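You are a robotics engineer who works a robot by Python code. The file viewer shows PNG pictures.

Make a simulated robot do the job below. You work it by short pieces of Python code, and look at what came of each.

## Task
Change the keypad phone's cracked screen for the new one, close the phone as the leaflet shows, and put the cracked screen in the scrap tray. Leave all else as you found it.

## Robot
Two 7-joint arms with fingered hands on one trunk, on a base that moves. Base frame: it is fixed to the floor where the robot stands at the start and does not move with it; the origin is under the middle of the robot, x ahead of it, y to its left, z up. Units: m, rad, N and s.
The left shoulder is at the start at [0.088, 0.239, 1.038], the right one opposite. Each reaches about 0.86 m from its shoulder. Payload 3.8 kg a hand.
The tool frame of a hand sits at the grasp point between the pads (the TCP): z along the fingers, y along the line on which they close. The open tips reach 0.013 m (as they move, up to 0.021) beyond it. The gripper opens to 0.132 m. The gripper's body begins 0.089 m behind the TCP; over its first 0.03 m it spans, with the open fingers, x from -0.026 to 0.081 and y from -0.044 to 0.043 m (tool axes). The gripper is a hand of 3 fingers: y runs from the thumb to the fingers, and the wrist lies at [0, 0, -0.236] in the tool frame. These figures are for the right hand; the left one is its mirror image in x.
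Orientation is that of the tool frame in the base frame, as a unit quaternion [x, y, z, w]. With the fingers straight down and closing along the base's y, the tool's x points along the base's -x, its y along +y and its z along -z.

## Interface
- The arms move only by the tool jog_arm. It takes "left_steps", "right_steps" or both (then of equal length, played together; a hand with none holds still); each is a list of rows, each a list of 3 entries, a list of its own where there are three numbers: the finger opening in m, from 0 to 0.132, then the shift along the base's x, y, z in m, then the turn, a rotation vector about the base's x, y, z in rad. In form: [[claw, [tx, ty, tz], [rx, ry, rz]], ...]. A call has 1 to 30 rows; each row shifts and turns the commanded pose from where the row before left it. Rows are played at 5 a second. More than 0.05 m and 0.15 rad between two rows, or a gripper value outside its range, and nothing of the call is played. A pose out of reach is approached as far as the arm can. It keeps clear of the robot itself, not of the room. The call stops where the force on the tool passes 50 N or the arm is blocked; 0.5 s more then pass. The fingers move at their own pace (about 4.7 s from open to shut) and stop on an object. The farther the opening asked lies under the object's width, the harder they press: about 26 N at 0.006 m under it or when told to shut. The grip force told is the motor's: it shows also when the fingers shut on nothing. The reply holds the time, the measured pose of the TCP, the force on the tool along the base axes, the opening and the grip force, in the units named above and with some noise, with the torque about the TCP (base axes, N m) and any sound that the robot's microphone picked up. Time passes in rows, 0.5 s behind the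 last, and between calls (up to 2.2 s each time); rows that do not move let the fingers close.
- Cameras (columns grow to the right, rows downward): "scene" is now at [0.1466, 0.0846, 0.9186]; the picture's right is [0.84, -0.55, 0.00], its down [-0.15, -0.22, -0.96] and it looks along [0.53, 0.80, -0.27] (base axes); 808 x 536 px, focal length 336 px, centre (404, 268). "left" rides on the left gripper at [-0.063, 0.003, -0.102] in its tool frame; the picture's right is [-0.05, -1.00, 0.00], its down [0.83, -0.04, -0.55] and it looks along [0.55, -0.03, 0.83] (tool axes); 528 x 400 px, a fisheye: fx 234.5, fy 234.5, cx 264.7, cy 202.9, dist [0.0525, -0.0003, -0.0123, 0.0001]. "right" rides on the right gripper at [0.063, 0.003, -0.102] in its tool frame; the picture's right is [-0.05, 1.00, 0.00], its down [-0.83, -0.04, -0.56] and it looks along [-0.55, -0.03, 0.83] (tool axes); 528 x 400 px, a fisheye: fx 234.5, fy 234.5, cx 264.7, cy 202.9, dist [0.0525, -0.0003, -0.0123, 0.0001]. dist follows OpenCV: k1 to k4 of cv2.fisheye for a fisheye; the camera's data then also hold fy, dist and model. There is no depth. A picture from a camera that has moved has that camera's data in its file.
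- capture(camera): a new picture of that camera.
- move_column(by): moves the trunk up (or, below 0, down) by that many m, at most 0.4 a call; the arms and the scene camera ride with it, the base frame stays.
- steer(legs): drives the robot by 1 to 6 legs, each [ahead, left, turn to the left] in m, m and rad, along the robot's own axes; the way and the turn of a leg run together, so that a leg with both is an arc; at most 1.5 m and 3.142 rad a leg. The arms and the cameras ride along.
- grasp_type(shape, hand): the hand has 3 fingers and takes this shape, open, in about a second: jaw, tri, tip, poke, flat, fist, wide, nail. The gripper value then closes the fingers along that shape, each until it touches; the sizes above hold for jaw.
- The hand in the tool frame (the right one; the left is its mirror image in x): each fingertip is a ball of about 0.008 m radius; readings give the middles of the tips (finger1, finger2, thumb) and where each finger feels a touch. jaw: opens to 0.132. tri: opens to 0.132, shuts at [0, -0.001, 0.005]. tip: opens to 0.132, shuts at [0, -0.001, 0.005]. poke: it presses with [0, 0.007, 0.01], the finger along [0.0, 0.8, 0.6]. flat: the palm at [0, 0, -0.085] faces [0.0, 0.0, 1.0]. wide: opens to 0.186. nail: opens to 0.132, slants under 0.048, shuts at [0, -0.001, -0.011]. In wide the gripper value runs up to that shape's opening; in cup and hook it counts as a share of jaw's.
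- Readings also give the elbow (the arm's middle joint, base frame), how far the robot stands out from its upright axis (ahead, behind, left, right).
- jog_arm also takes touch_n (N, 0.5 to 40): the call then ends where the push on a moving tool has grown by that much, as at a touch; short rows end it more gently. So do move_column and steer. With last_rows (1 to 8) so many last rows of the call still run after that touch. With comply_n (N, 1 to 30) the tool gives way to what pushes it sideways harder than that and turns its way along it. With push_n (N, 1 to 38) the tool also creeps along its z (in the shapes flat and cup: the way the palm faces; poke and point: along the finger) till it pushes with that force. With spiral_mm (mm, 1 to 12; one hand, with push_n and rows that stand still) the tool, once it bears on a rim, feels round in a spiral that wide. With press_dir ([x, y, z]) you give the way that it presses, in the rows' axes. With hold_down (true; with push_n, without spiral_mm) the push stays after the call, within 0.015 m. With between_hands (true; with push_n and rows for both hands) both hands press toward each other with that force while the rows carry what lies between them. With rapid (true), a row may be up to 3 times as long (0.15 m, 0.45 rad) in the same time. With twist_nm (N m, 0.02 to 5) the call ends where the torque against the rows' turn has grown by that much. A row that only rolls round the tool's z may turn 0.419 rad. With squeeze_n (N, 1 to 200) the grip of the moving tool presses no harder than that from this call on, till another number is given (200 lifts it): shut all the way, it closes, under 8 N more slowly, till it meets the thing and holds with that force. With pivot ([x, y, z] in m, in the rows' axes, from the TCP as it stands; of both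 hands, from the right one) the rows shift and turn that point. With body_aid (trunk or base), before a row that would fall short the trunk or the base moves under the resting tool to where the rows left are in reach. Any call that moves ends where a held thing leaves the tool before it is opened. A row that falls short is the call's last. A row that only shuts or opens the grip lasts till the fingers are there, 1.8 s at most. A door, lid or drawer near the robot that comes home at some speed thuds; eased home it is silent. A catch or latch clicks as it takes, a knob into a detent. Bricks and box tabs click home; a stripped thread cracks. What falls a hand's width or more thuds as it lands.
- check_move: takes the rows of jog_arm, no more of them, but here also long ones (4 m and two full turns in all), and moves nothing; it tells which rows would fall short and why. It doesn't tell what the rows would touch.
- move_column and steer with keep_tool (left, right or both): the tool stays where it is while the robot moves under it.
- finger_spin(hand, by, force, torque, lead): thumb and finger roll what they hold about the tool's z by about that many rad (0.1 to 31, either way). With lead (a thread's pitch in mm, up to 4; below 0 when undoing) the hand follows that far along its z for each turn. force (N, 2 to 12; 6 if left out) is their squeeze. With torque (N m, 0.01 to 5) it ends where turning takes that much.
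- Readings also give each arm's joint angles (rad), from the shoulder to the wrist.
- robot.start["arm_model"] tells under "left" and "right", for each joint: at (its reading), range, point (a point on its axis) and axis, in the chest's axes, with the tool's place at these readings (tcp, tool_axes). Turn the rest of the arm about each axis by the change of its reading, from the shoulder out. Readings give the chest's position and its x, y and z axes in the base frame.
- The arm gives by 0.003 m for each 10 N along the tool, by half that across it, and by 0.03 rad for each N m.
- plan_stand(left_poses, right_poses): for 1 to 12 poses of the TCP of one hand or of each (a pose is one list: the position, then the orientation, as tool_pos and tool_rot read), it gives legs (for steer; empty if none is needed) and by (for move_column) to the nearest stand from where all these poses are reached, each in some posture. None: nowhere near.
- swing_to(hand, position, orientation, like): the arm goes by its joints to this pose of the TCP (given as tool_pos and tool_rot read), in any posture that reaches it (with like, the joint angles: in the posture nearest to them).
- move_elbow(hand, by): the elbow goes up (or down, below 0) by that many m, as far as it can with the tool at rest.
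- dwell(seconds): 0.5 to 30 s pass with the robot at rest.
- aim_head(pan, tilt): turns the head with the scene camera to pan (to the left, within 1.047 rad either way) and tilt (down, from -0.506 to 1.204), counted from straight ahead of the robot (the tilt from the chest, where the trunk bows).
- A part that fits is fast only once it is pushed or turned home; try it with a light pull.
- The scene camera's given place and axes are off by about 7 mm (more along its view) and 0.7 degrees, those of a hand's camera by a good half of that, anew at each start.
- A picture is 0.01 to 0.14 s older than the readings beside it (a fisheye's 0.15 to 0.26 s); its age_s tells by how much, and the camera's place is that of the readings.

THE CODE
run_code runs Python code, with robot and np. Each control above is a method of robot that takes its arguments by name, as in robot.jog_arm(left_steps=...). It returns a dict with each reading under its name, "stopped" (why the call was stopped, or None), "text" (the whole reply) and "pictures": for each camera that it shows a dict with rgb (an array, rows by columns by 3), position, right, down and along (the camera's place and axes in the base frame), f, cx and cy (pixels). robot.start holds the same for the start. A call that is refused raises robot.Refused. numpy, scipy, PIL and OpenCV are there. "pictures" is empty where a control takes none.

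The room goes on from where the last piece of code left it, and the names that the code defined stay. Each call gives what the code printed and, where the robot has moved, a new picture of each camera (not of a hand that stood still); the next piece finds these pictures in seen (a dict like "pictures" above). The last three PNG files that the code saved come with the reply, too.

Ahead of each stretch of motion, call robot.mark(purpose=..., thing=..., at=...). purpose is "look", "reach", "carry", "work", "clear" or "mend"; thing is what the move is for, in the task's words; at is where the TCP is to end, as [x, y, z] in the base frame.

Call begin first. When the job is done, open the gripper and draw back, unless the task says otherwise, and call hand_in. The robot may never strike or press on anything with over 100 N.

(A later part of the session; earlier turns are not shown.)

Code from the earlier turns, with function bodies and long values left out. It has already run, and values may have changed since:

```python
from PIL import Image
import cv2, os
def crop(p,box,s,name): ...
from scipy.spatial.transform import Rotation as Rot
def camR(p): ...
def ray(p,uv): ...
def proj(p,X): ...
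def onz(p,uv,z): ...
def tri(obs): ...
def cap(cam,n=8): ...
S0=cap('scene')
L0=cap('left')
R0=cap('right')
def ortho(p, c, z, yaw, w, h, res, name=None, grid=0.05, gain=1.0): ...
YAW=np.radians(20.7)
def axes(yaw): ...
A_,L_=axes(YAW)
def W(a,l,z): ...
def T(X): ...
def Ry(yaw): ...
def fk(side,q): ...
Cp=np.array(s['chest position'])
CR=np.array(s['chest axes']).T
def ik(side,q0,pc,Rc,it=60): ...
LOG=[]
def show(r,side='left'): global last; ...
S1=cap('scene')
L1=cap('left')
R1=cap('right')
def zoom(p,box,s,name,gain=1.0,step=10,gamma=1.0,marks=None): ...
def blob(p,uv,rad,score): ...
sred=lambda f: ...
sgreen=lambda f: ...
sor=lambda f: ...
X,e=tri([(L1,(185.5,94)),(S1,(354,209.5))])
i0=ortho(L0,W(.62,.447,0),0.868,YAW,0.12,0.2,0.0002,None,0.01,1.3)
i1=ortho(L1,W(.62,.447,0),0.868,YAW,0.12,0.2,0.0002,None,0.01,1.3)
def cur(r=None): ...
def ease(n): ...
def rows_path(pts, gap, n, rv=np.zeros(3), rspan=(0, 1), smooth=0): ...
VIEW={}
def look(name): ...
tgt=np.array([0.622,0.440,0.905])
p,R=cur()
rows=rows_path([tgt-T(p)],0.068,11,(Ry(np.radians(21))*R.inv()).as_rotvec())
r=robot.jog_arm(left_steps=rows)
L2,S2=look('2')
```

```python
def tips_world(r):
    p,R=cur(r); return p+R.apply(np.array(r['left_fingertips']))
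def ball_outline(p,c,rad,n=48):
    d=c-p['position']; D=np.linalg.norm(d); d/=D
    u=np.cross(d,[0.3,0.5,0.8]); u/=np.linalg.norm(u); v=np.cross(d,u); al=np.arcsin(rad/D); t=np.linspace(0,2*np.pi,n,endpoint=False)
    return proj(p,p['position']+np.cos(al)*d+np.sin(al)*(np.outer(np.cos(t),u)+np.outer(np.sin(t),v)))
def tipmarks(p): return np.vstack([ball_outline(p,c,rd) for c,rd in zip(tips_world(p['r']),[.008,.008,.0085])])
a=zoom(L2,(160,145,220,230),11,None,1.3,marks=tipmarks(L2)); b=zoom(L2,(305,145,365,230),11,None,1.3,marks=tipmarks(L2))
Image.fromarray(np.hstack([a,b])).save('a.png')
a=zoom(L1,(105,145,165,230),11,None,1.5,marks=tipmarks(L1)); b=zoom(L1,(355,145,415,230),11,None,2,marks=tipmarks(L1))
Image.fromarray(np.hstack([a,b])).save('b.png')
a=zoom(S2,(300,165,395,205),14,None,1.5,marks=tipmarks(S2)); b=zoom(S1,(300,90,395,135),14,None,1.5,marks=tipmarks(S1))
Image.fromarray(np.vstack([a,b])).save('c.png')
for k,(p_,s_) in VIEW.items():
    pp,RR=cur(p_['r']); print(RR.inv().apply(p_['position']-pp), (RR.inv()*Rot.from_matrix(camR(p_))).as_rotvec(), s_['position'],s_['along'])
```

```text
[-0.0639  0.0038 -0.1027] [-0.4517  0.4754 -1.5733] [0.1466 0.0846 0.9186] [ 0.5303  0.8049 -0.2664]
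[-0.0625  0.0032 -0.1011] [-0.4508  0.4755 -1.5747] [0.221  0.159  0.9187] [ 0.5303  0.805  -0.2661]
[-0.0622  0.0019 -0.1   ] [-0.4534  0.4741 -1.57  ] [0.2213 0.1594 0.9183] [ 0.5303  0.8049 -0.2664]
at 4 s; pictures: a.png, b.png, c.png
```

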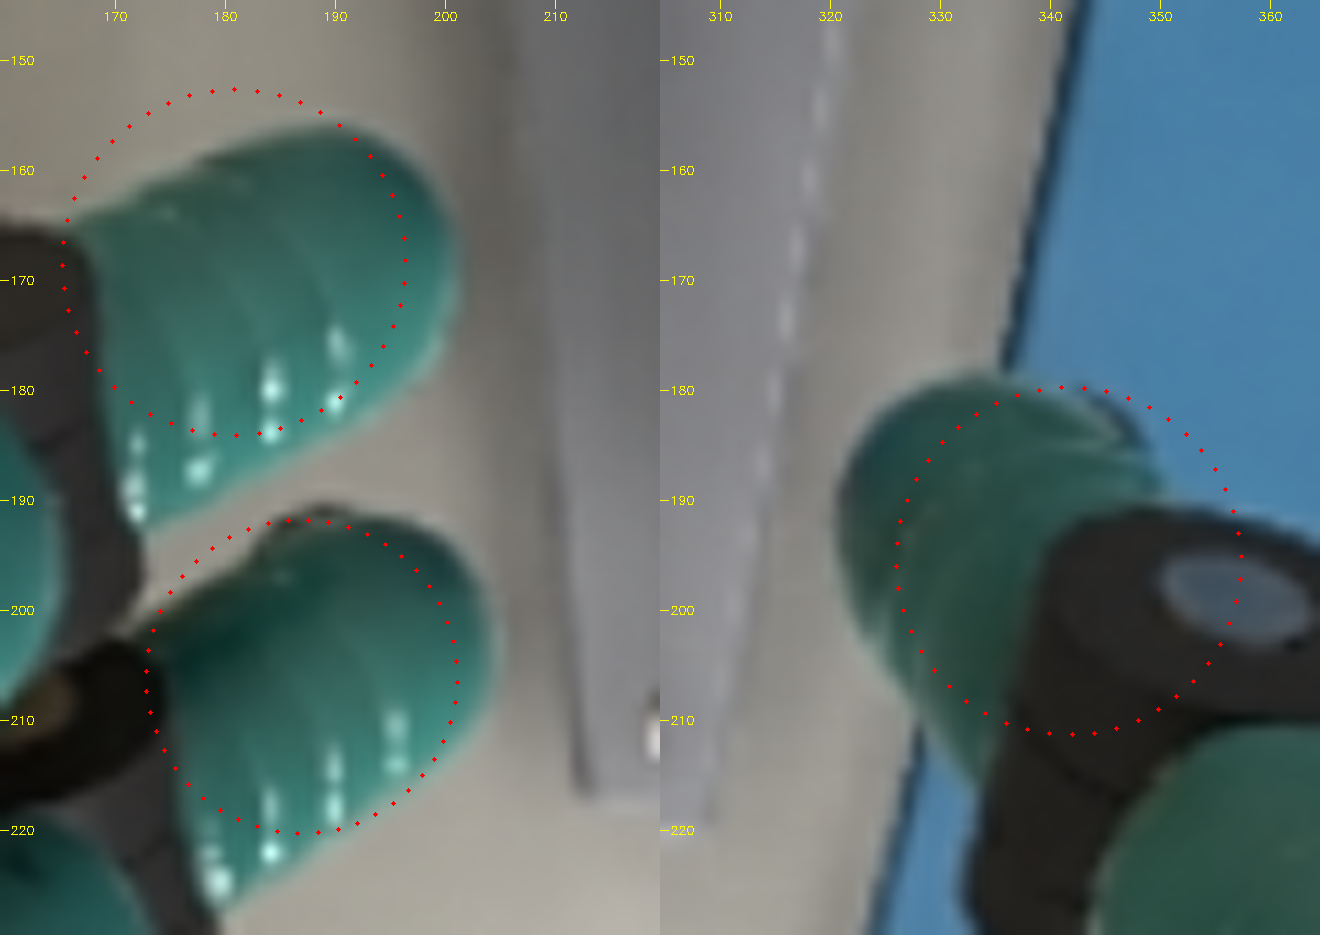

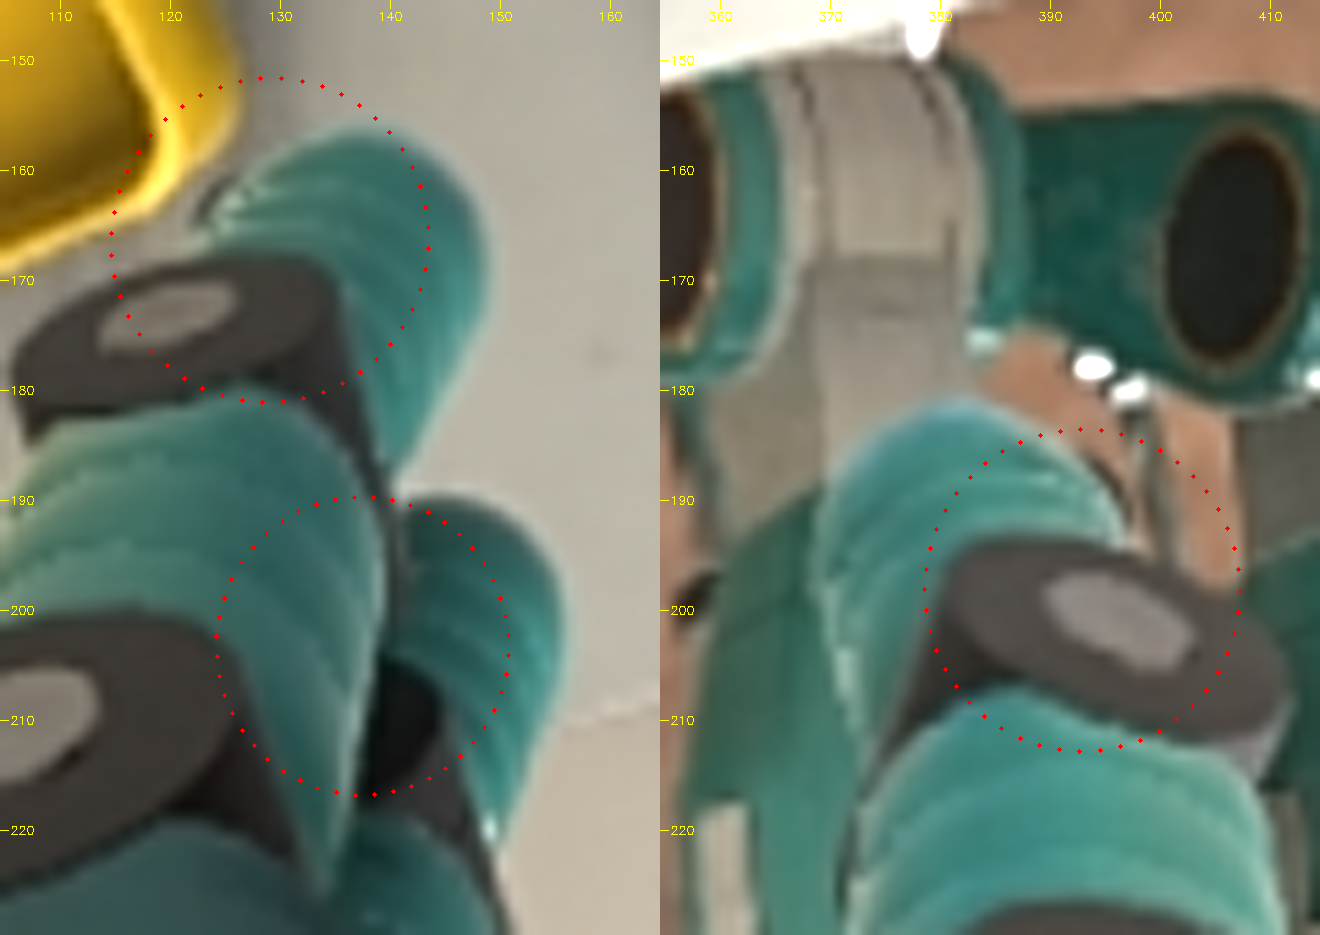

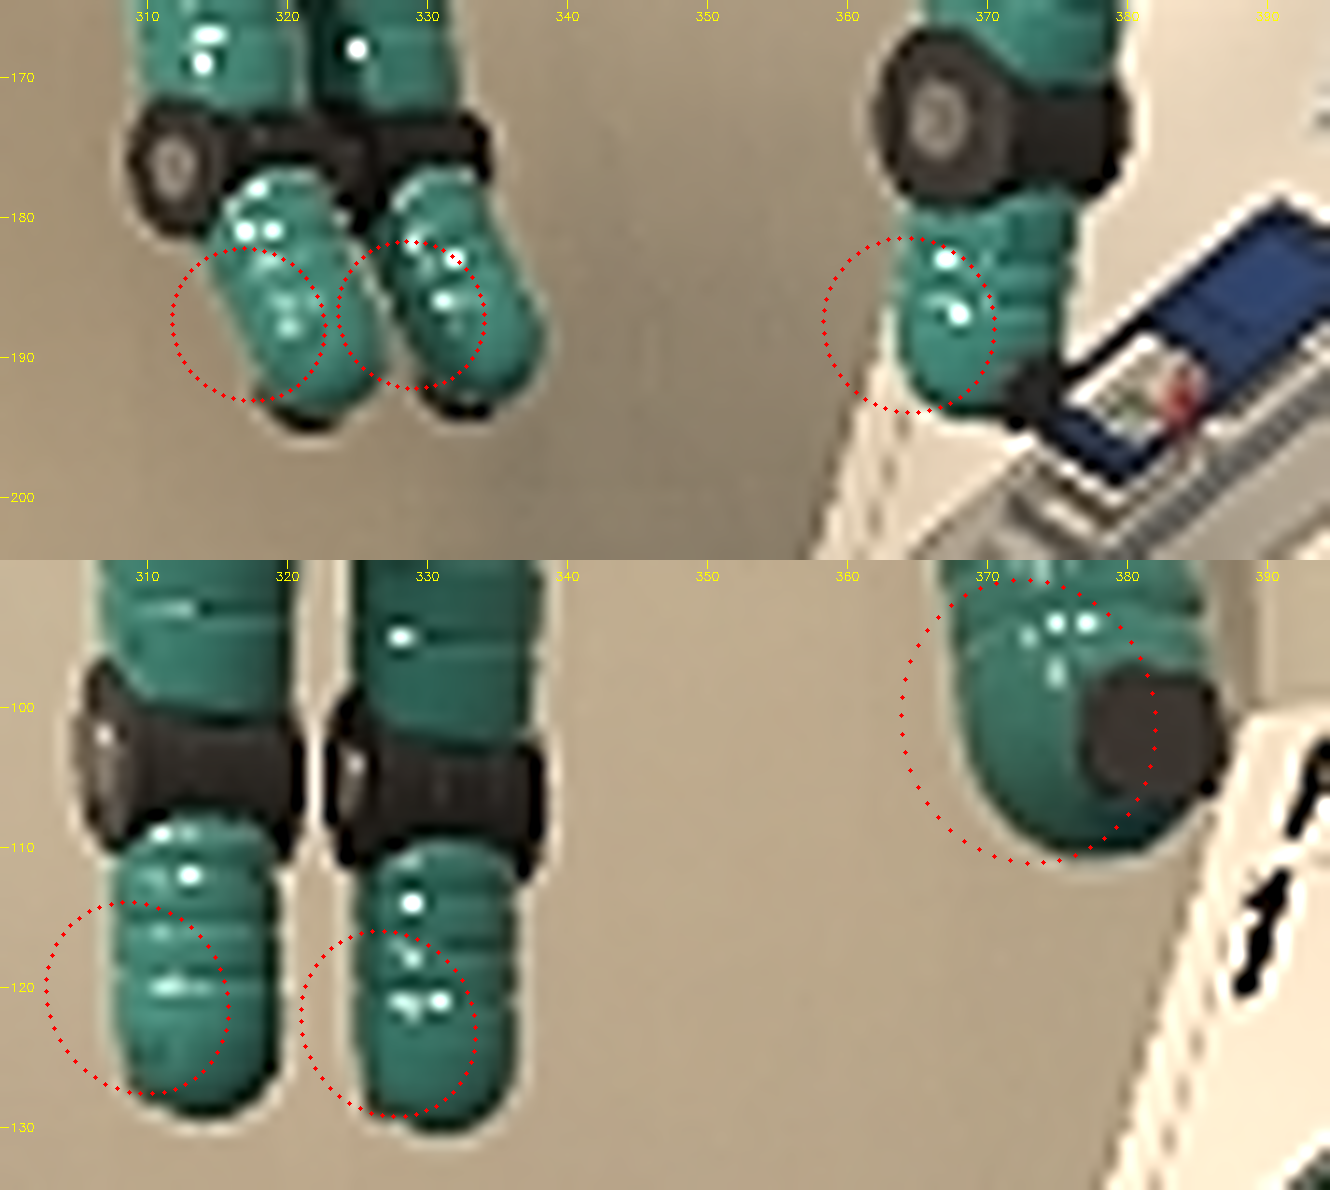

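```python
print(L1['position']-L0['position'],S1['position']-S0['position'],R1['position']-R0['position'])
for k,(p_,s_) in VIEW.items():
    r_=p_['r']; pc,Rc,_,_=fk('left',r_['left_joint angles']); cr=np.array(r_['chest axes']).T; cp=s_['position']-cr@(CR.T@(S0['position']-Cp))
    print((cr@Rc).T@(p_['position']-(cr@pc+cp)), Rot.from_matrix((cr@Rc).T@camR(p_)).as_rotvec())
def tiles(items,name,rad=10,s=12,cols=6,gain=1.3):
    ims=[]
    for lab,p,uv in items:
        x,y=int(round(uv[0])),int(round(uv[1])); x0=min(max(x-rad,0),p['rgb'].shape[1]-2*rad); y0=max(y-rad,0)
        im=zoom(p,(x0,y0,x0+2*rad,y0+2*rad),s,None,gain,5,marks=[uv]); cv2.putText(im,lab,(40,2*rad*s-6),0,.5,(255,80,255),1); ims.append(im)
    while len(ims)%cols: ims.append(np.zeros_like(ims[0]))
    Image.fromarray(np.vstack([np.hstack(ims[i:i+cols]) for i in range(0,len(ims),cols)])).save(name)
OBS={
'matFL':[('L0',(217.8,99.7)),('L1',(277.7,159.7)),('L2',(319.8,246.5)),('S0',(352.7,246)),('S1',(320,264.5))],
'matFR':[('L0',(373,56)),('L1',(412.7,124)),('S0',(476.5,264)),('S1',(476,295.5))],
'scrFR':[('L0',(171,66.5)),('L1',(236.7,130.2)),('L2',(299.8,214)),('S0',(362,231)),('S1',(335.7,243.5))],
'scrFL':[('L1',(180.7,150.8)),('L2',(222,211.3))],
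'scrBR':[('L1',(189.3,9.8)),('L2',(320.8,50.3)),('S1',(402.3,229.6))],
'scrBL':[('L1',(130,41.3)),('L2',(215.5,45.3))],
'plateFR':[('L0',(184,72.7)),('L1',(248.4,134.7)),('L2',(309,219.5)),('S0',(363.3,234)),('S1',(335.6,247.5))],
'newFL':[('L0',(258.5,42.5)),('L1',(321,113.3)),('L2',(385,221)),('S0',(409,242)),('S1',(390.8,259))],
'newFR':[('L0',(292.3,31.8)),('L1',(351,104.8)),('L2',(412,221)),('S0',(432,244)),('S1',(418.5,262))],
}
G=globals()
tiles([(k+' '+v,G[v],uv) for k,o in OBS.items() for v,uv in o],'a.png',rad=8,s=12,cols=8)
```

```text
[ 0.0731  0.0749 -0.001 ] [0.0744 0.0744 0.0001] [ 0.0736  0.0746 -0.0006]
[-0.0643  0.0026 -0.1018] [-0.4516  0.4741 -1.5724]
[-0.0631  0.0031 -0.1006] [-0.4508  0.4747 -1.5737]
[-0.0626  0.0033 -0.0997] [-0.4506  0.4751 -1.5721]
at 4 s; pictures: a.png
```

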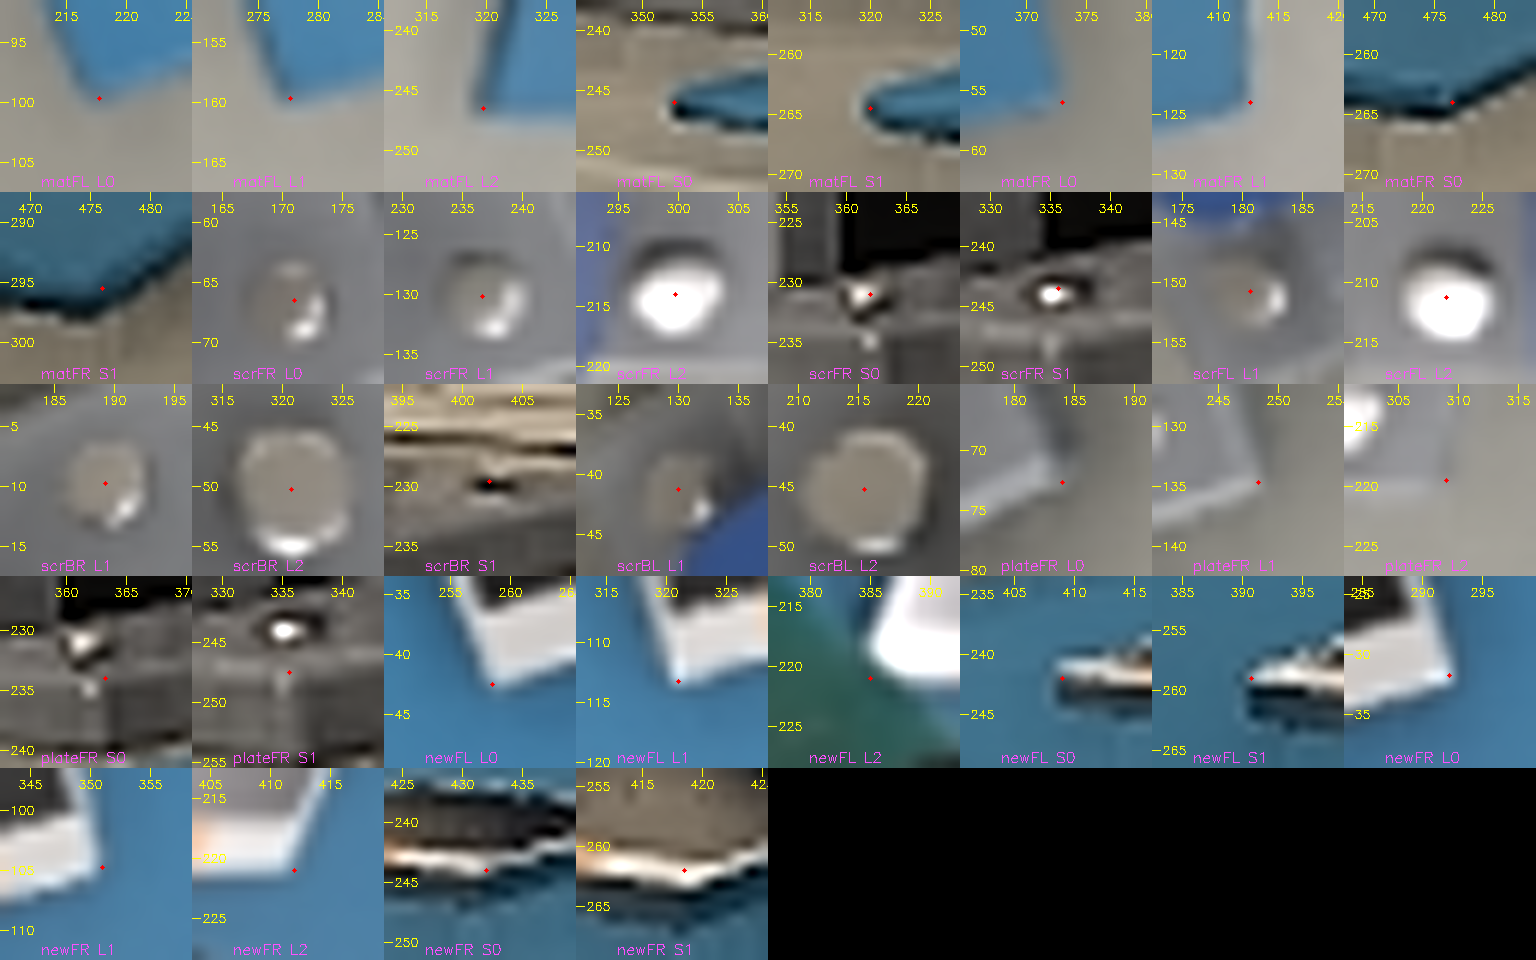

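```python
from scipy.optimize import least_squares
T_NOM=np.array([-0.063,0.003,-0.1016]); R_NOM=Rot.from_rotvec([-0.4514,0.4748,-1.5727])
def toolpose(p):
    p1,R1_=cur(p['r']); R2_=Rot.from_matrix(camR(p))*R_NOM.inv(); p2=p['position']-R2_.apply(T_NOM)
    return (p1+p2)/2, Rot.concatenate([R1_,R2_]).mean()
def mkcam(p,pos,R,fs=1.0):
    q=dict(p); M=R.as_matrix(); q['position']=pos; q['right'],q['down'],q['along']=M[:,0],M[:,1],M[:,2]
    q['f']=p['f']*fs
    if 'fy' in p: q['fy']=p['fy']*fs
    return q
OBS={
'matFL':[('L0',(217.8,99.9)),('L1',(277.5,160)),('L2',(320.3,246.5)),('S0',(351.7,245.6)),('S1',(319,264.2))],
'matFR':[('L0',(373,56.3)),('L1',(412.7,124.8)),('S0',(475.7,264.5)),('S1',(475,296.3))],
'scrFR':[('L0',(170.8,66.3)),('L1',(236.7,130.2)),('L2',(299.8,214)),('S0',(361.6,230.7)),('S1',(335.3,243.4))],
'scrFL':[('L1',(180.5,150.8)),('L2',(222.1,211.5))],
'scrBR':[('L1',(189.3,9.8)),('L2',(320.9,50.2)),('S1',(402.3,229.2))],
'scrBL':[('L1',(130,41.3)),('L2',(215.6,45.3))],
'newFL':[('L0',(258.5,42.5)),('L1',(321,113.3)),('S0',(408.5,241)),('S1',(390.8,258.7))],
'newFR':[('L0',(292.3,31.8)),('L1',(350.8,104.8)),('L2',(411.3,220.8)),('S0',(431.5,243.8)),('S1',(418.7,262.8))],
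'red':[('L0',blob(L0,(114,29),9,sred)),('L1',blob(L1,(185,94),9,sred)),('L2',blob(L2,(280,174),11,sred))],
'green':[('L0',blob(L0,(97,41),9,sgreen)),('L1',blob(L1,(165,103),9,sgreen)),('L2',blob(L2,(246,173),11,sgreen))],
'spot':[('L1',blob(L1,(166,57),7,lambda f:f[...,1]-80)),('L2',blob(L2,(276,111),11,lambda f:f[...,1]-80))],
'orange':[('L0',(274.66,34.47)),('L1',(335.19,106.54))],
}
def zp(x0,y0,s,pts): return [(x0+x/s-.5,y0+y/s-.5) for x,y in pts]
SIL=[('L2',0,zp(160,145,11,[(330,124),(390,143),(436,187),(459,250),(448,325),(415,373)])),
('L2',1,zp(160,145,11,[(400,516),(452,545),(486,592),(495,650),(476,715),(440,757)])),
('L2',2,zp(305,145,11,[(x-660,y) for x,y in [(985,372),(920,384),(867,430),(837,510),(850,600)]])),
('L1',0,zp(105,145,11,[(300,143),(365,130),(430,158),(475,210),(488,280)])),
('L1',1,zp(105,145,11,[(440,496),(500,515),(546,560),(565,630)])),
('L1',2,zp(355,145,11,[(x-660,y) for x,y in [(1030,424),(960,398),(890,417),(838,468),(815,545)]])),
('S2',1,zp(300,165,14,[(383,345),(372,390),(345,415),(255,380)])),
('S2',0,zp(300,165,14,[(543,335),(530,378),(500,403),(415,368)])),
('S2',2,zp(300,165,14,[(897,335),(910,382),(945,412),(990,420),(1070,330)])),
('S1',1,zp(300,90,14,[(x,y-560) for x,y in [(115,1035),(142,1095),(200,1117),(256,1095),(279,1035)]])),
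('S1',0,zp(300,90,14,[(x,y-560) for x,y in [(358,1050),(382,1110),(440,1133),(497,1108),(517,1050)]])),
('S1',2,zp(300,90,14,[(x,y-560) for x,y in [(962,745),(1000,822),(1085,856),(1170,832)]])),
]
def bundle(OBS,SIL,extra=None,verbose=True):
    views=sorted({v for o in OBS.values() for v,_ in o}|{s_[0] for s_ in SIL}|{'L'+s_[0][1:] for s_ in SIL})
    names=list(OBS); X0=np.array([tri([(G[v],uv) for v,uv in OBS[k]])[0] for k in names])
    TP={v:toolpose(G[v]) for v in views if v[0]=='L'}
    def unpack(x):
        cams={}; tp={}
        for i,v in enumerate(views):
            d=x[16+6*i:22+6*i]
            if v[0]=='L':
                p,R=TP[v]; p=p+d[:3]; R=Rot.from_rotvec(d[3:])*R; tp[v]=(p,R)
                cams[v]=mkcam(G[v],p+R.apply(T_NOM+x[:3]),R*Rot.from_rotvec(x[3:6])*R_NOM,1+x[12])
            else:
                R=Rot.from_matrix(camR(G[v])); cams[v]=mkcam(G[v],G[v]['position']+d[:3]+R.apply(x[6:9]),Rot.from_rotvec(d[3:])*R*Rot.from_rotvec(x[9:12]),1+x[13])
        return cams,tp,dict(zip(names,X0+x[16+6*len(views):].reshape(-1,3)))
    def res(x):
        cams,tp,X=unpack(x)
        out=[x[:3]/.004,x[3:6]/.007,x[6:9]/.008,x[9:12]/.012,x[12:14]/.004,x[14:16]/.0004]
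        for i,v in enumerate(views): d=x[16+6*i:22+6*i]; out+=[d[:3]/.0004,d[3:]/.001]
        for k in names:
            for v,uv in OBS[k]: out.append((proj(cams[v],X[k])[0]-uv)/(.3 if v[0]=='L' else .5))
        for v,i,pts in SIL:
            p,R=tp['L'+v[1:]]; c=p+R.apply(G[v]['r']['left_fingertips'][i])-cams[v]['position']
            out.append(np.array([np.linalg.norm(np.cross(ray(cams[v],uv),c)) for uv in pts])/.0006-([.0078,.0078,.0085][i]+x[14+(i==2)])/.0006)
        if extra: out.append(np.array(extra(X)))
        return np.concatenate(out)
    so=least_squares(res,np.zeros(16+6*len(views)+3*len(names)),x_scale=1e-3,loss='soft_l1',max_nfev=25)
    x=so.x; sd=np.sqrt(np.diag(np.linalg.inv(so.jac.T@so.jac)))
    cams,tp,X=unpack(x)
    if verbose:
        print('cost',so.cost,len(so.fun)); print(x[:16]); print(sd[:16])
        for i,k in enumerate(names): print(k,T(X[k]),sd[16+6*len(views)+3*i:][:3],[tuple(float(z) for z in (proj(cams[v],X[k])[0]-uv).round(1)) for v,uv in OBS[k]])
        for v in tp: print(v,T(tp[v][0]),T(tp[v][0]-TP[v][0]))
    return x,cams,tp,X
xcal,CAM,TPs,PX=bundle(OBS,SIL,lambda X:[(X[a][2]-X[b][2])/.0003 for a,b in [('scrFR','scrFL'),('scrFR','scrBR'),('scrFR','scrBL'),('red','green'),('matFL','matFR'),('newFL','newFR'),('newFL','orange')]])
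```

```text
cost 40.44933437932993 197
[-0.0051 -0.0012 -0.0102  0.004   0.0021  0.0084 -0.0031  0.0062 -0.0022  0.0096 -0.0068  0.0128  0.0027  0.0006 -0.0004 -0.0001]
[0.0006 0.0005 0.0008 0.0029 0.0037 0.0025 0.0015 0.0018 0.0025 0.0036 0.0032 0.0036 0.0034 0.0038 0.0002 0.0002]
matFL [0.4977 0.3656 0.8212] [0.0007 0.0007 0.0011] [(-0.1, -0.3), (0.3, -0.1), (-0.6, 0.9), (0.2, 0.4), (0.1, 0.2)]
matFR [0.4969 0.176  0.8211] [0.0009 0.001  0.0011] [(-0.0, 0.1), (-0.1, 0.0), (0.0, -0.5), (0.2, 0.1)]
scrFR [0.5543 0.3989 0.8328] [0.0006 0.0007 0.0009] [(-0.4, 0.7), (0.1, -0.1), (0.1, -0.0), (0.0, 0.2), (0.2, 0.0)]
scrFL [0.5542 0.475  0.8328] [0.0008 0.0008 0.0009] [(0.2, -0.0), (-0.1, -0.0)]
scrBR [0.701  0.3993 0.8327] [0.0007 0.0009 0.0009] [(-0.2, 0.0), (0.2, 0.0), (-0.3, 0.1)]
scrBL [0.7008 0.4755 0.8328] [0.0007 0.0011 0.001 ] [(0.0, 0.5), (0.1, -0.2)]
newFL [0.543  0.2994 0.8274] [0.0007 0.0007 0.001 ] [(0.4, -0.0), (-0.2, -0.2), (-0.2, 0.2), (-0.7, -0.1)]
newFR [0.5439 0.2617 0.8274] [0.0007 0.0008 0.001 ] [(0.1, -0.1), (-0.1, -0.1), (-0.1, 0.3), (-0.0, -0.0), (0.0, 0.1)]
red [0.6152 0.4253 0.8701] [0.0005 0.0007 0.0009] [(0.1, 0.1), (-0.1, -0.1), (0.0, -0.0)]
green [0.6151 0.4493 0.8701] [0.0005 0.0008 0.0009] [(-0.1, 0.1), (-0.0, -0.1), (0.1, 0.0)]
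spot [0.658  0.4314 0.8634] [0.0005 0.0008 0.0012] [(0.0, -0.0), (-0.0, 0.0)]
orange [0.5463 0.2808 0.8274] [0.0007 0.0007 0.001 ] [(-0.1, -0.0), (0.1, 0.0)]
L0 [0.4567 0.3234 0.99  ] [-0.0002  0.0003  0.0001]
L1 [0.5532 0.3672 0.9888] [ 0.0007 -0.     -0.0008]
L2 [0.6207 0.4386 0.9046] [-0.0012 -0.0029  0.0003]
at 4 s; pictures: none, as the robot has not moved
```

```python
rr=robot.capture(camera='left'); print(rr['text'],rr['taken'])
ps=[robot.capture(camera='left')['pictures']['left'] for i in range(4)]
for p_ in ps: print(p_['position'],p_['along'],p_['age_s'])
L2b=cap('left'); print(L2['position'],L2b['position'],L2['age_s'])
for p_ in (L2,L2b): print(blob(p_,(280,174),11,sred),blob(p_,(246,173),11,sgreen),blob(p_,(276,111),11,lambda f:f[...,1]-80))
i0=ortho(CAM['L1'],W(.627,.437,0),0.868,YAW,0.12,0.2,0.0002,None,0.01,1.3)
i1=ortho(CAM['L2'],W(.627,.437,0),0.868,YAW,0.12,0.2,0.0002,None,0.01,1.3)
Image.fromarray(np.hstack([i0,i1])).save('a.png')
```

```text
taken 
[0.4832 0.658  1.005 ] [-0.5065 -0.2284 -0.8315] 0.244
[0.4832 0.658  1.005 ] [-0.5065 -0.2284 -0.8315] 0.244
[0.4832 0.658  1.005 ] [-0.5065 -0.2284 -0.8315] 0.244
[0.4832 0.658  1.005 ] [-0.5065 -0.2284 -0.8315] 0.244
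[0.4832 0.658  1.005 ] [0.4832 0.658  1.005 ] 0.244
[280.7636 174.5121] [246.2367 173.3077] [275.6955 110.8383]
[280.7611 174.5154] [246.2582 173.2911] [275.6915 110.8465]
at 4 s; pictures: a.png
```

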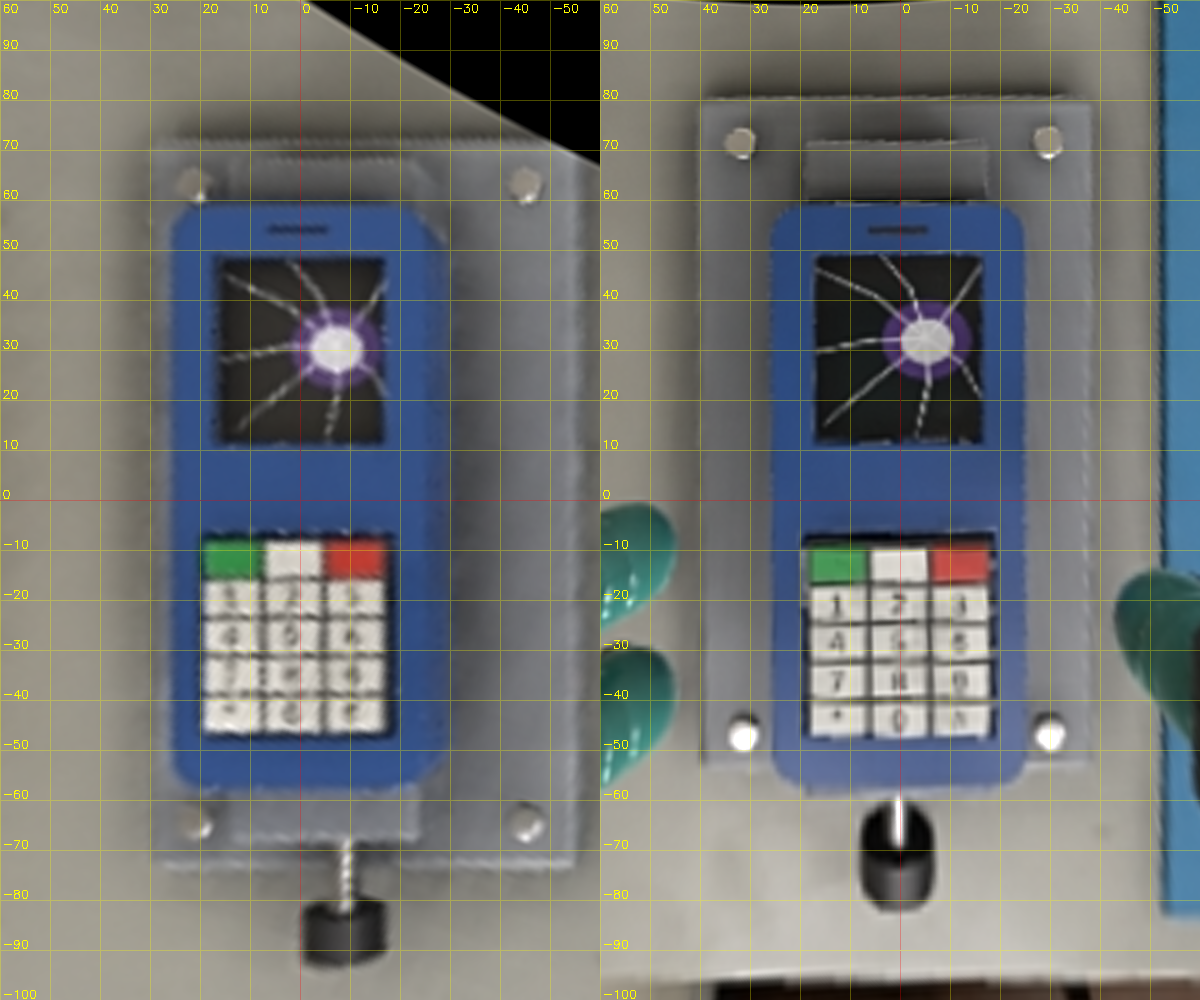

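```python
def onl(p,uv,l):
    d=ray(p,uv); return p['position']+d*(l-p['position']@L_)/(d@L_)
for nm,uv in [('top',(355,212.2)),('seam',(355,218.4)),('bottom',(355,226.1)),('platetop',(370,240)),('table',(370,246.3))]: print(nm,T(onl(CAM['S1'],uv,0.412 if nm in('top','seam','bottom') else 0.389)))
def cal(p,pose=None):
    if p.get('model')=='fisheye':
        pp,R=pose or toolpose(p); q=mkcam(p,pp+R.apply(T_NOM+xcal[:3]),R*Rot.from_rotvec(xcal[3:6])*R_NOM,1+xcal[12]); q['tp']=(pp,R); return q
    R=Rot.from_matrix(camR(p)); return mkcam(p,p['position']+R.apply(xcal[6:9]),R*Rot.from_rotvec(xcal[9:12]),1+xcal[13])
def still(g,n=1): return [[float(g),[0,0,0],[0,0,0]] for i in range(n)]
PSI=np.radians(0.17)
CMD=np.array([0.622,0.440,0.905])
def go(pts,gap,n,rv=np.zeros(3),tail=1,smooth=0,rspan=(0,1),**kw):
    # pts: absolute commanded waypoints in table axes
    global CMD
    pts=np.atleast_2d(np.array(pts,float))
    rows=rows_path(pts-CMD,gap,n,rv,rspan,smooth); rows+=still(rows[-1][0],tail)
    r=robot.jog_arm(left_steps=rows,**kw); CMD=pts[-1].copy(); show(r); LOG[-1]['cmd']=CMD.copy(); print('   cmd',CMD,'tips',r['left_fingertips']); return r
rv=(Ry(YAW+PSI)*toolpose(L2)[1].inv()).as_rotvec(); print(np.degrees(T(rv)))
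tgt=[0.6285,0.438,0.869]
robot.mark(purpose='reach',thing='front cover of the keypad phone',at=list(W(*tgt)))
r=go(tgt,0.060,5,rv)
L3,S3=look('3'); print(T(toolpose(L3)[0]))
ortho(cal(L3),W(.627,.437,0),0.868,YAW,0.14,0.2,0.0002,'a.png',0.01,1.3)
zoom(S3,(285,170,420,262),11,'b.png',1.6);
```

```text
top [0.6066 0.412  0.868 ]
seam [0.6059 0.412  0.8593]
bottom [0.6051 0.412  0.8484]
platetop [0.6103 0.389  0.8296]
table [0.6098 0.389  0.8206]
[ 0.2013 -0.0715 -0.2525]
t 5.9 stop None T [0.6276 0.4381 0.8695] rot(deg,T) [-0.25 -0.07  0.5 ] F [-0.3 -0.5 -0.6] M [-0.    0.02  0.02] gap 0.0593 grip 0.0 elbow [0.35 0.51 1.19]
    left joints allow a turn about the tool's z of [1.745, -4.538]
   cmd [0.6285 0.438  0.869 ] tips [[-0.0121, 0.0385, 0.0063], [0.0117, 0.0384, 0.0054], [0.0, -0.039, 0.0054]]
[0.6278 0.438  0.8693]
at 6 s; pictures: scene, left, a.png, b.png
```

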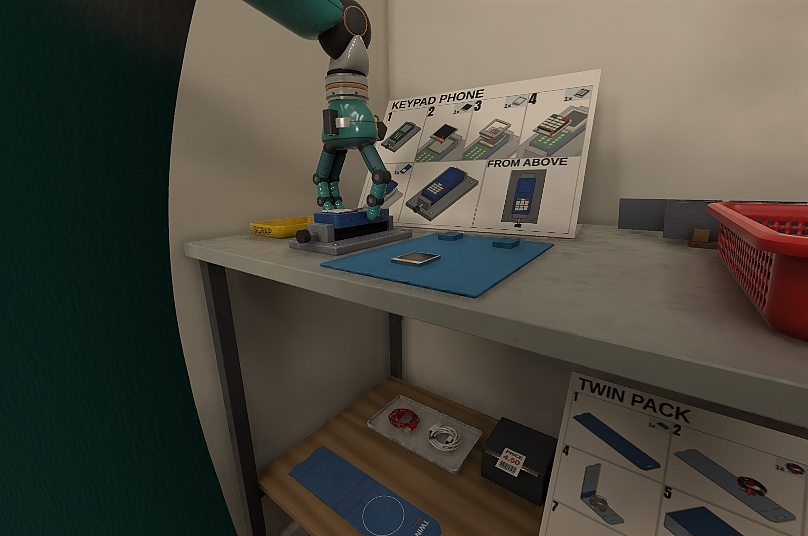

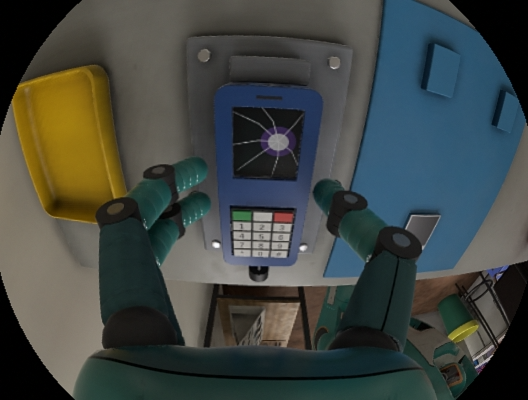

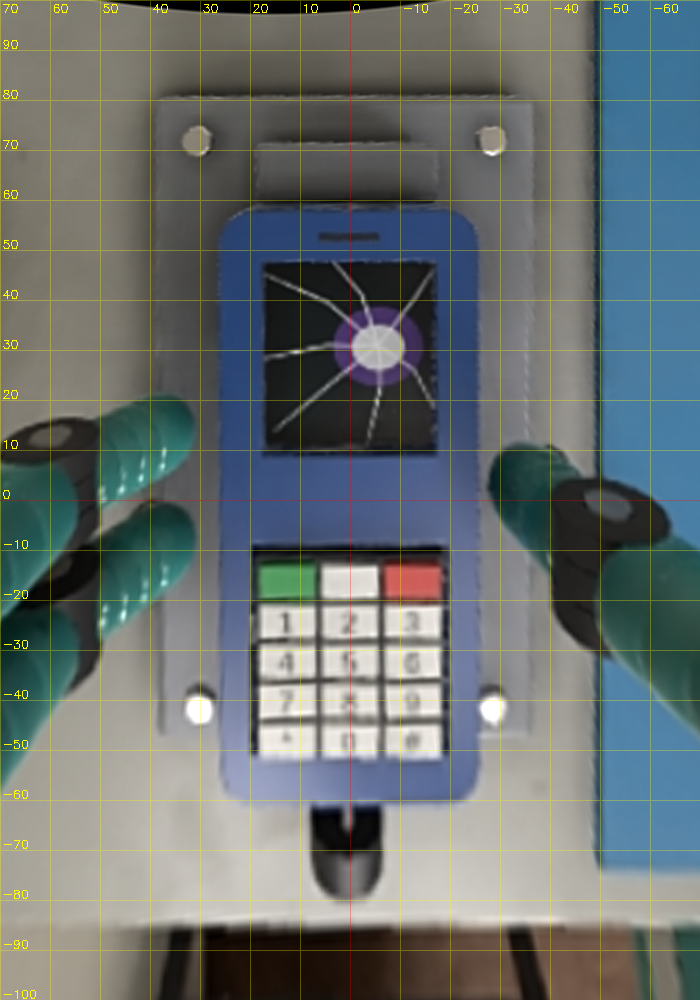

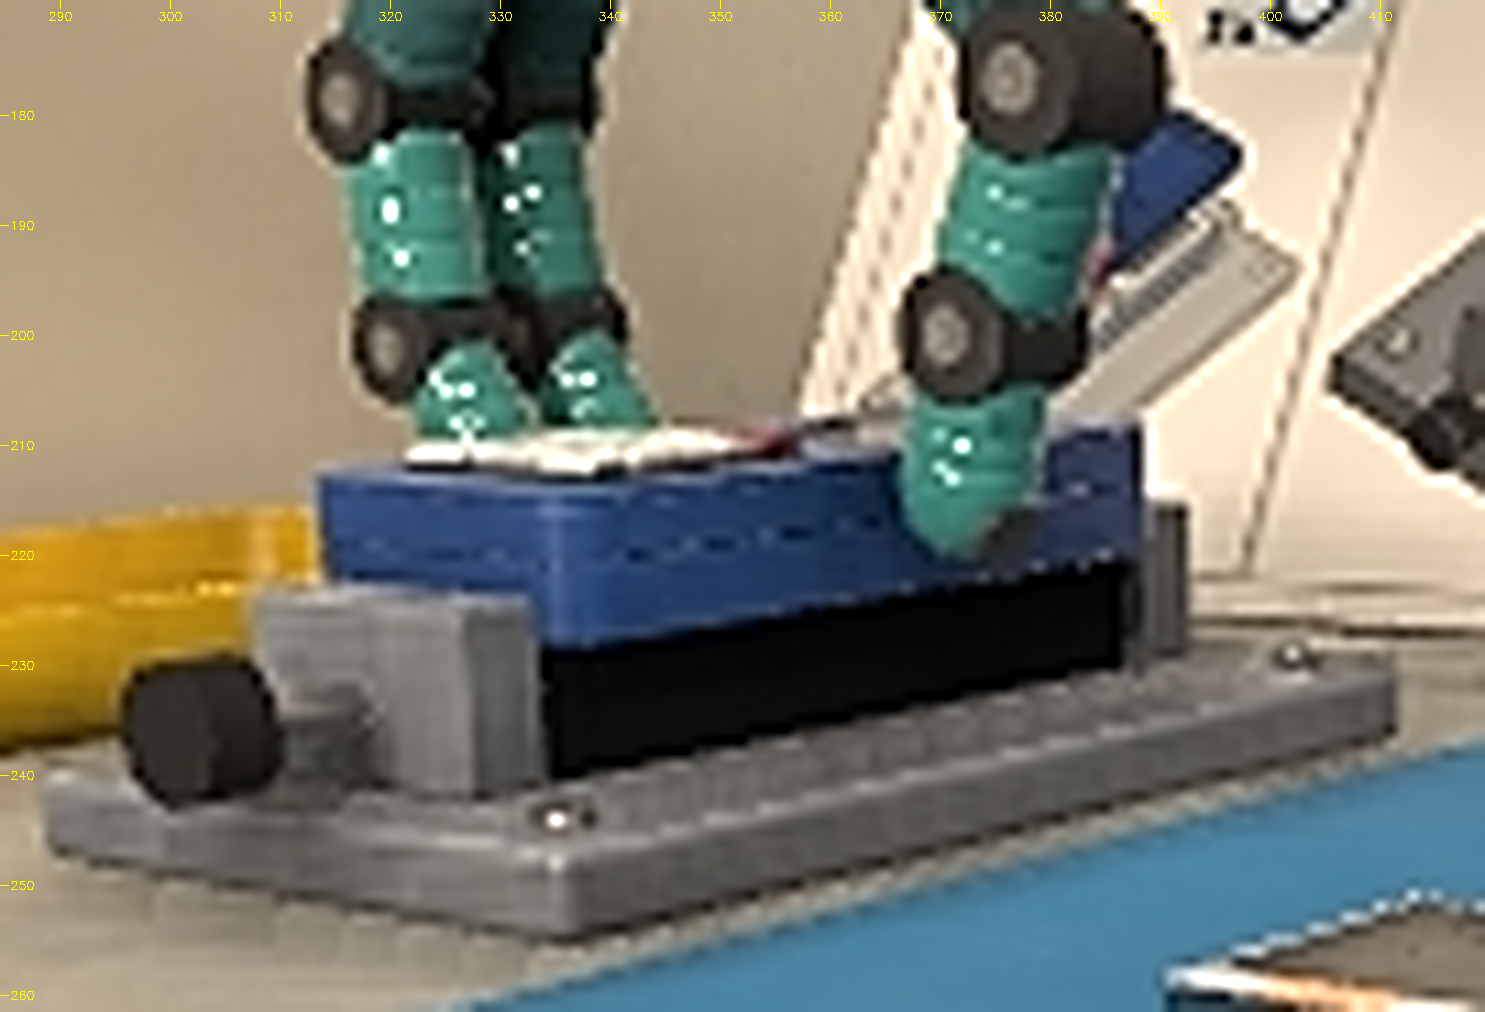

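```python
def oblob(c,X,half,score,lo=0.35,hi=0.65,it=2):
    # centroid of a blob in a top-down rectified patch round X; returns its pixel
    X=np.array(X,float)
    for k in range(it):
        res=0.0002; w,h=2*half[1],2*half[0]
        im=ortho(c,X,X[2],YAW,w,h,res,None,0).astype(float); s_=score(im)
        bg=np.median(np.r_[s_[0],s_[-1],s_[:,0],s_[:,-1]]); H,W_=s_.shape; fg=np.median(s_[H//2-6:H//2+6,W_//2-6:W_//2+6])
        wt=np.clip(((s_-bg)/(fg-bg)-lo)/(hi-lo),0,1); yy,xx=np.mgrid[:H,:W_]
        X=X-A_*((wt*yy).sum()/wt.sum()-H/2+.5)*res-L_*((wt*xx).sum()/wt.sum()-W_/2+.5)*res
    return proj(c,X)[0]
c3=cal(L3)
for v,c in [('L1',CAM['L1']),('L2',CAM['L2']),('L3',c3)]:
    for k,hf,sc_ in [('red',(.007,.009),sred),('green',(.007,.009),sgreen),('spot',(.007,.007),lambda f:f[...,1])]:
        OBS[k]=[o for o in OBS[k] if o[0]!=v]+[(v,oblob(c,PX[k],hf,sc_))]
for k,uv in [('scrBL',(197,140.5)),('scrBR',(492,140.5)),('scrFL',(199.3,709)),('scrFR',(493,708.5))]:
    X=W(.627-(uv[1]-500)*.0002,.437-(uv[0]-350)*.0002,.868); OBS[k].append(('L3',proj(c3,X)[0]))
OBS['slot']=[(v,oblob(c,W(.6805,.4373,.868),(.003,.009),lambda f:-f[...,2],it=3)) for v,c in [('L2',CAM['L2']),('L3',c3)]]
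print(OBS['slot'])
OBS['slot']=[('L1',(150.5,39.2)),('L2',(268.3,74.9)),('L3',proj(c3,W(.627+.0526,.437+.0003,.868))[0])]
tiles([(k+' '+v,G[v],uv) for k,o in OBS.items() for v,uv in o if v=='L3' or k=='slot'],'a.png',rad=14,s=10,cols=5)
EXTRA=lambda X:[(X[a][2]-X[b][2])/.0003 for a,b in [('scrFR','scrFL'),('scrFR','scrBR'),('scrFR','scrBL'),('red','green'),('matFL','matFR'),('newFL','newFR'),('newFL','orange')]]
xcal,CAM,TPs,PX=bundle(OBS,SIL,EXTRA)
```

```text
[('L2', array([268.2795,  75.0377])), ('L3', array([268.6218,  97.186 ]))]
cost 45.80353784473875 223
[-0.0049 -0.0013 -0.0099  0.0023  0.0017  0.0074 -0.0031  0.0048  0.0002  0.0106 -0.0079  0.0116  0.0025  0.0006 -0.0004 -0.    ]
[0.0006 0.0005 0.0008 0.0027 0.0034 0.0025 0.0014 0.0018 0.0025 0.0036 0.0031 0.0034 0.0032 0.0038 0.0002 0.0002]
matFL [0.4979 0.3657 0.8228] [0.0007 0.0006 0.001 ] [(-0.1, -0.3), (0.3, -0.1), (-0.6, 0.7), (0.2, 0.4), (-0.0, 0.2)]
matFR [0.4974 0.1773 0.8227] [0.0008 0.0011 0.0011] [(-0.0, 0.0), (-0.1, 0.0), (-0.0, -0.5), (0.2, 0.1)]
scrFR [0.5542 0.3989 0.8345] [0.0006 0.0005 0.0009] [(-0.5, 0.7), (0.1, -0.1), (0.0, -0.0), (0.1, 0.1), (0.2, -0.2), (0.1, -0.1)]
scrFL [0.554  0.4746 0.8346] [0.0007 0.0005 0.001 ] [(0.2, 0.1), (-0.1, -0.0), (-0.0, -0.1)]
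scrBR [0.7002 0.3994 0.8344] [0.0007 0.0005 0.001 ] [(-0.1, 0.0), (0.1, 0.1), (-0.1, 0.0), (-0.0, -0.0)]
scrBL [0.7001 0.4753 0.8345] [0.0007 0.0006 0.001 ] [(0.0, 0.4), (0.0, -0.3), (0.0, 0.1)]
newFL [0.5431 0.2999 0.829 ] [0.0007 0.0007 0.001 ] [(0.3, -0.0), (-0.2, -0.2), (-0.1, 0.2), (-0.7, -0.2)]
newFR [0.5441 0.2625 0.8289] [0.0007 0.0007 0.001 ] [(0.1, -0.1), (-0.1, -0.1), (-0.1, 0.3), (0.0, 0.0), (0.0, 0.0)]
red [0.6147 0.4251 0.8717] [0.0005 0.0004 0.0009] [(0.0, 0.1), (0.0, -0.2), (0.0, 0.1), (-0.1, -0.1)]
green [0.6146 0.4489 0.8716] [0.0006 0.0004 0.0009] [(-0.1, 0.1), (-0.2, -0.0), (0.2, 0.1), (-0.0, -0.0)]
spot [0.6574 0.4313 0.8652] [0.0006 0.0005 0.0011] [(0.0, -0.0), (-0.0, -0.0), (0.0, 0.0)]
orange [0.5464 0.2814 0.829 ] [0.0007 0.0007 0.001 ] [(-0.1, -0.0), (0.1, 0.0)]
slot [0.6803 0.4373 0.8694] [0.0006 0.0005 0.0011] [(0.0, 0.0), (-0.0, -0.0), (0.0, 0.0)]
L0 [0.4568 0.3235 0.9901] [-0.0001  0.0004  0.0002]
L1 [0.5528 0.3672 0.9894] [ 0.0003 -0.     -0.0003]
L2 [0.6201 0.4383 0.9059] [-0.0018 -0.0032  0.0016]
L3 [0.6283 0.4378 0.8684] [ 0.0005 -0.0002 -0.0008]
at 6 s; pictures: a.png
```

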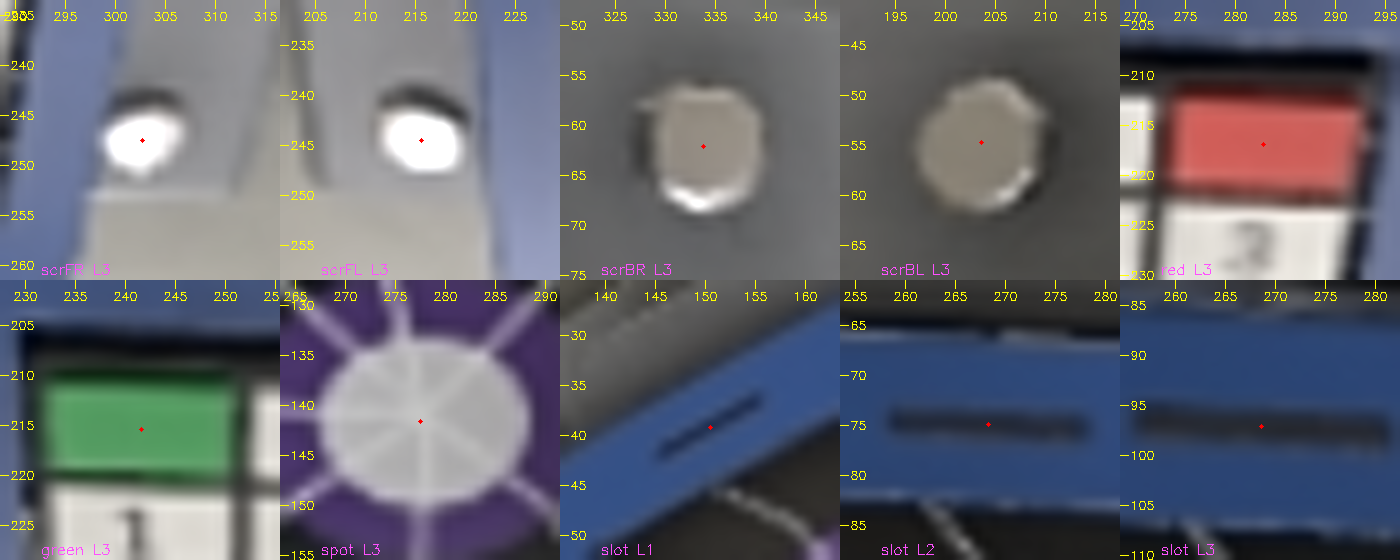

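```python
tgt=CMD+[-0.001,-0.0005,0.002]
robot.mark(purpose='reach',thing='front cover of the keypad phone',at=list(W(*tgt)))
r=go(tgt,0.040,2,tail=4,squeeze_n=22)
L4,S4=look('4'); print(T(toolpose(L4)[0])); print(r['text'])
zoom(L4,(150,60,380,290),5,'a.png',1.3)
zoom(S4,(285,170,420,262),11,'b.png',1.6);
```

```text
t 7.3 stop None T [0.6276 0.4374 0.8703] rot(deg,T) [-0.2   0.15  0.28] F [ 0.2 -3.3  0.2] M [ 0.    0.   -0.01] gap 0.0459 grip 22.3 elbow [0.35 0.5  1.2 ]
    left_mean force [1.13, -1.48, 0.21]
    left_touch [[-0.0118, 0.0251, 0.0049], [0.0119, 0.0255, 0.0051], [-0.0002, -0.0258, 0.0043]]
    right_mean force [-0.03, -0.05, -0.24]
    left joints allow a turn about the tool's z of [1.745, -4.538]
   cmd [0.6275 0.4375 0.871 ] tips [[-0.0119, 0.03, 0.0056], [0.0117, 0.0308, 0.005], [-0.0003, -0.0316, 0.0043]]
[0.6272 0.4369 0.8696]
time_s: 7.3
left_tool_pos: [0.4325, 0.631, 0.8703]
left_tool_rot: [-0.182, 0.983, -0.002, -0.001]
left_wrist_force: [1.4, -3.0, 0.2]
left_mean force: [1.13, -1.48, 0.21]
left_torque: [0.0, 0.0, -0.01]
left_finger_gap: 0.0459
left_gripper_force: 22.3
left_shape: jaw
left_fingertips: [[-0.0119, 0.03, 0.0056], [0.0117, 0.0308, 0.005], [-0.0003, -0.0316, 0.0043]]
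left_touch: [[-0.0118, 0.0251, 0.0049], [0.0119, 0.0255, 0.0051], [-0.0002, -0.0258, 0.0043]]
left_joint angles: [1.262, 2.262, -1.105, 1.845, -1.086, 1.215, -1.239]
left_elbow: [0.1485, 0.5949, 1.2001]
right_tool_pos: [0.445, 0.1178, 1.0423]
right_tool_rot: [0.002, 1.0, 0.001, 0.0]
right_wrist_force: [-1.1, 0.3, -0.4]
right_mean force: [-0.03, -0.05, -0.24]
right_torque: [-0.01, -0.02, -0.01]
right_finger_gap: 0.1317
right_gripper_force: 0.0
right_shape: jaw
right_fingertips: [[0.0126, 0.0738, 0.0048], [-0.0122, 0.0739, 0.0049], [-0.0001, -0.0746, 0.0037]]
right_joint angles: [2.354, 0.602, -0.963, 1.726, 1.965, -1.915, 0.206]
right_elbow: [0.4733, -0.1578, 1.1699]
left joints allow a turn about the tool's z of: [1.745, -4.538]
trunk travel left (down, up): [-0.347, 0.135]
robot x, y, heading: [0.0741, 0.0768, -0.001]
stands out: [0.465, 0.28, 0.625, 0.308]
chest position: [0.122, 0.0743, 1.046]
chest axes: [[0.8715, 0.0, -0.4904], [0.0001, 1.0, 0.0001], [0.4904, -0.0001, 0.8715]]
head pan, tilt: [0.988, 0.269]
at 7 s; pictures: scene, left, a.png, b.png
```

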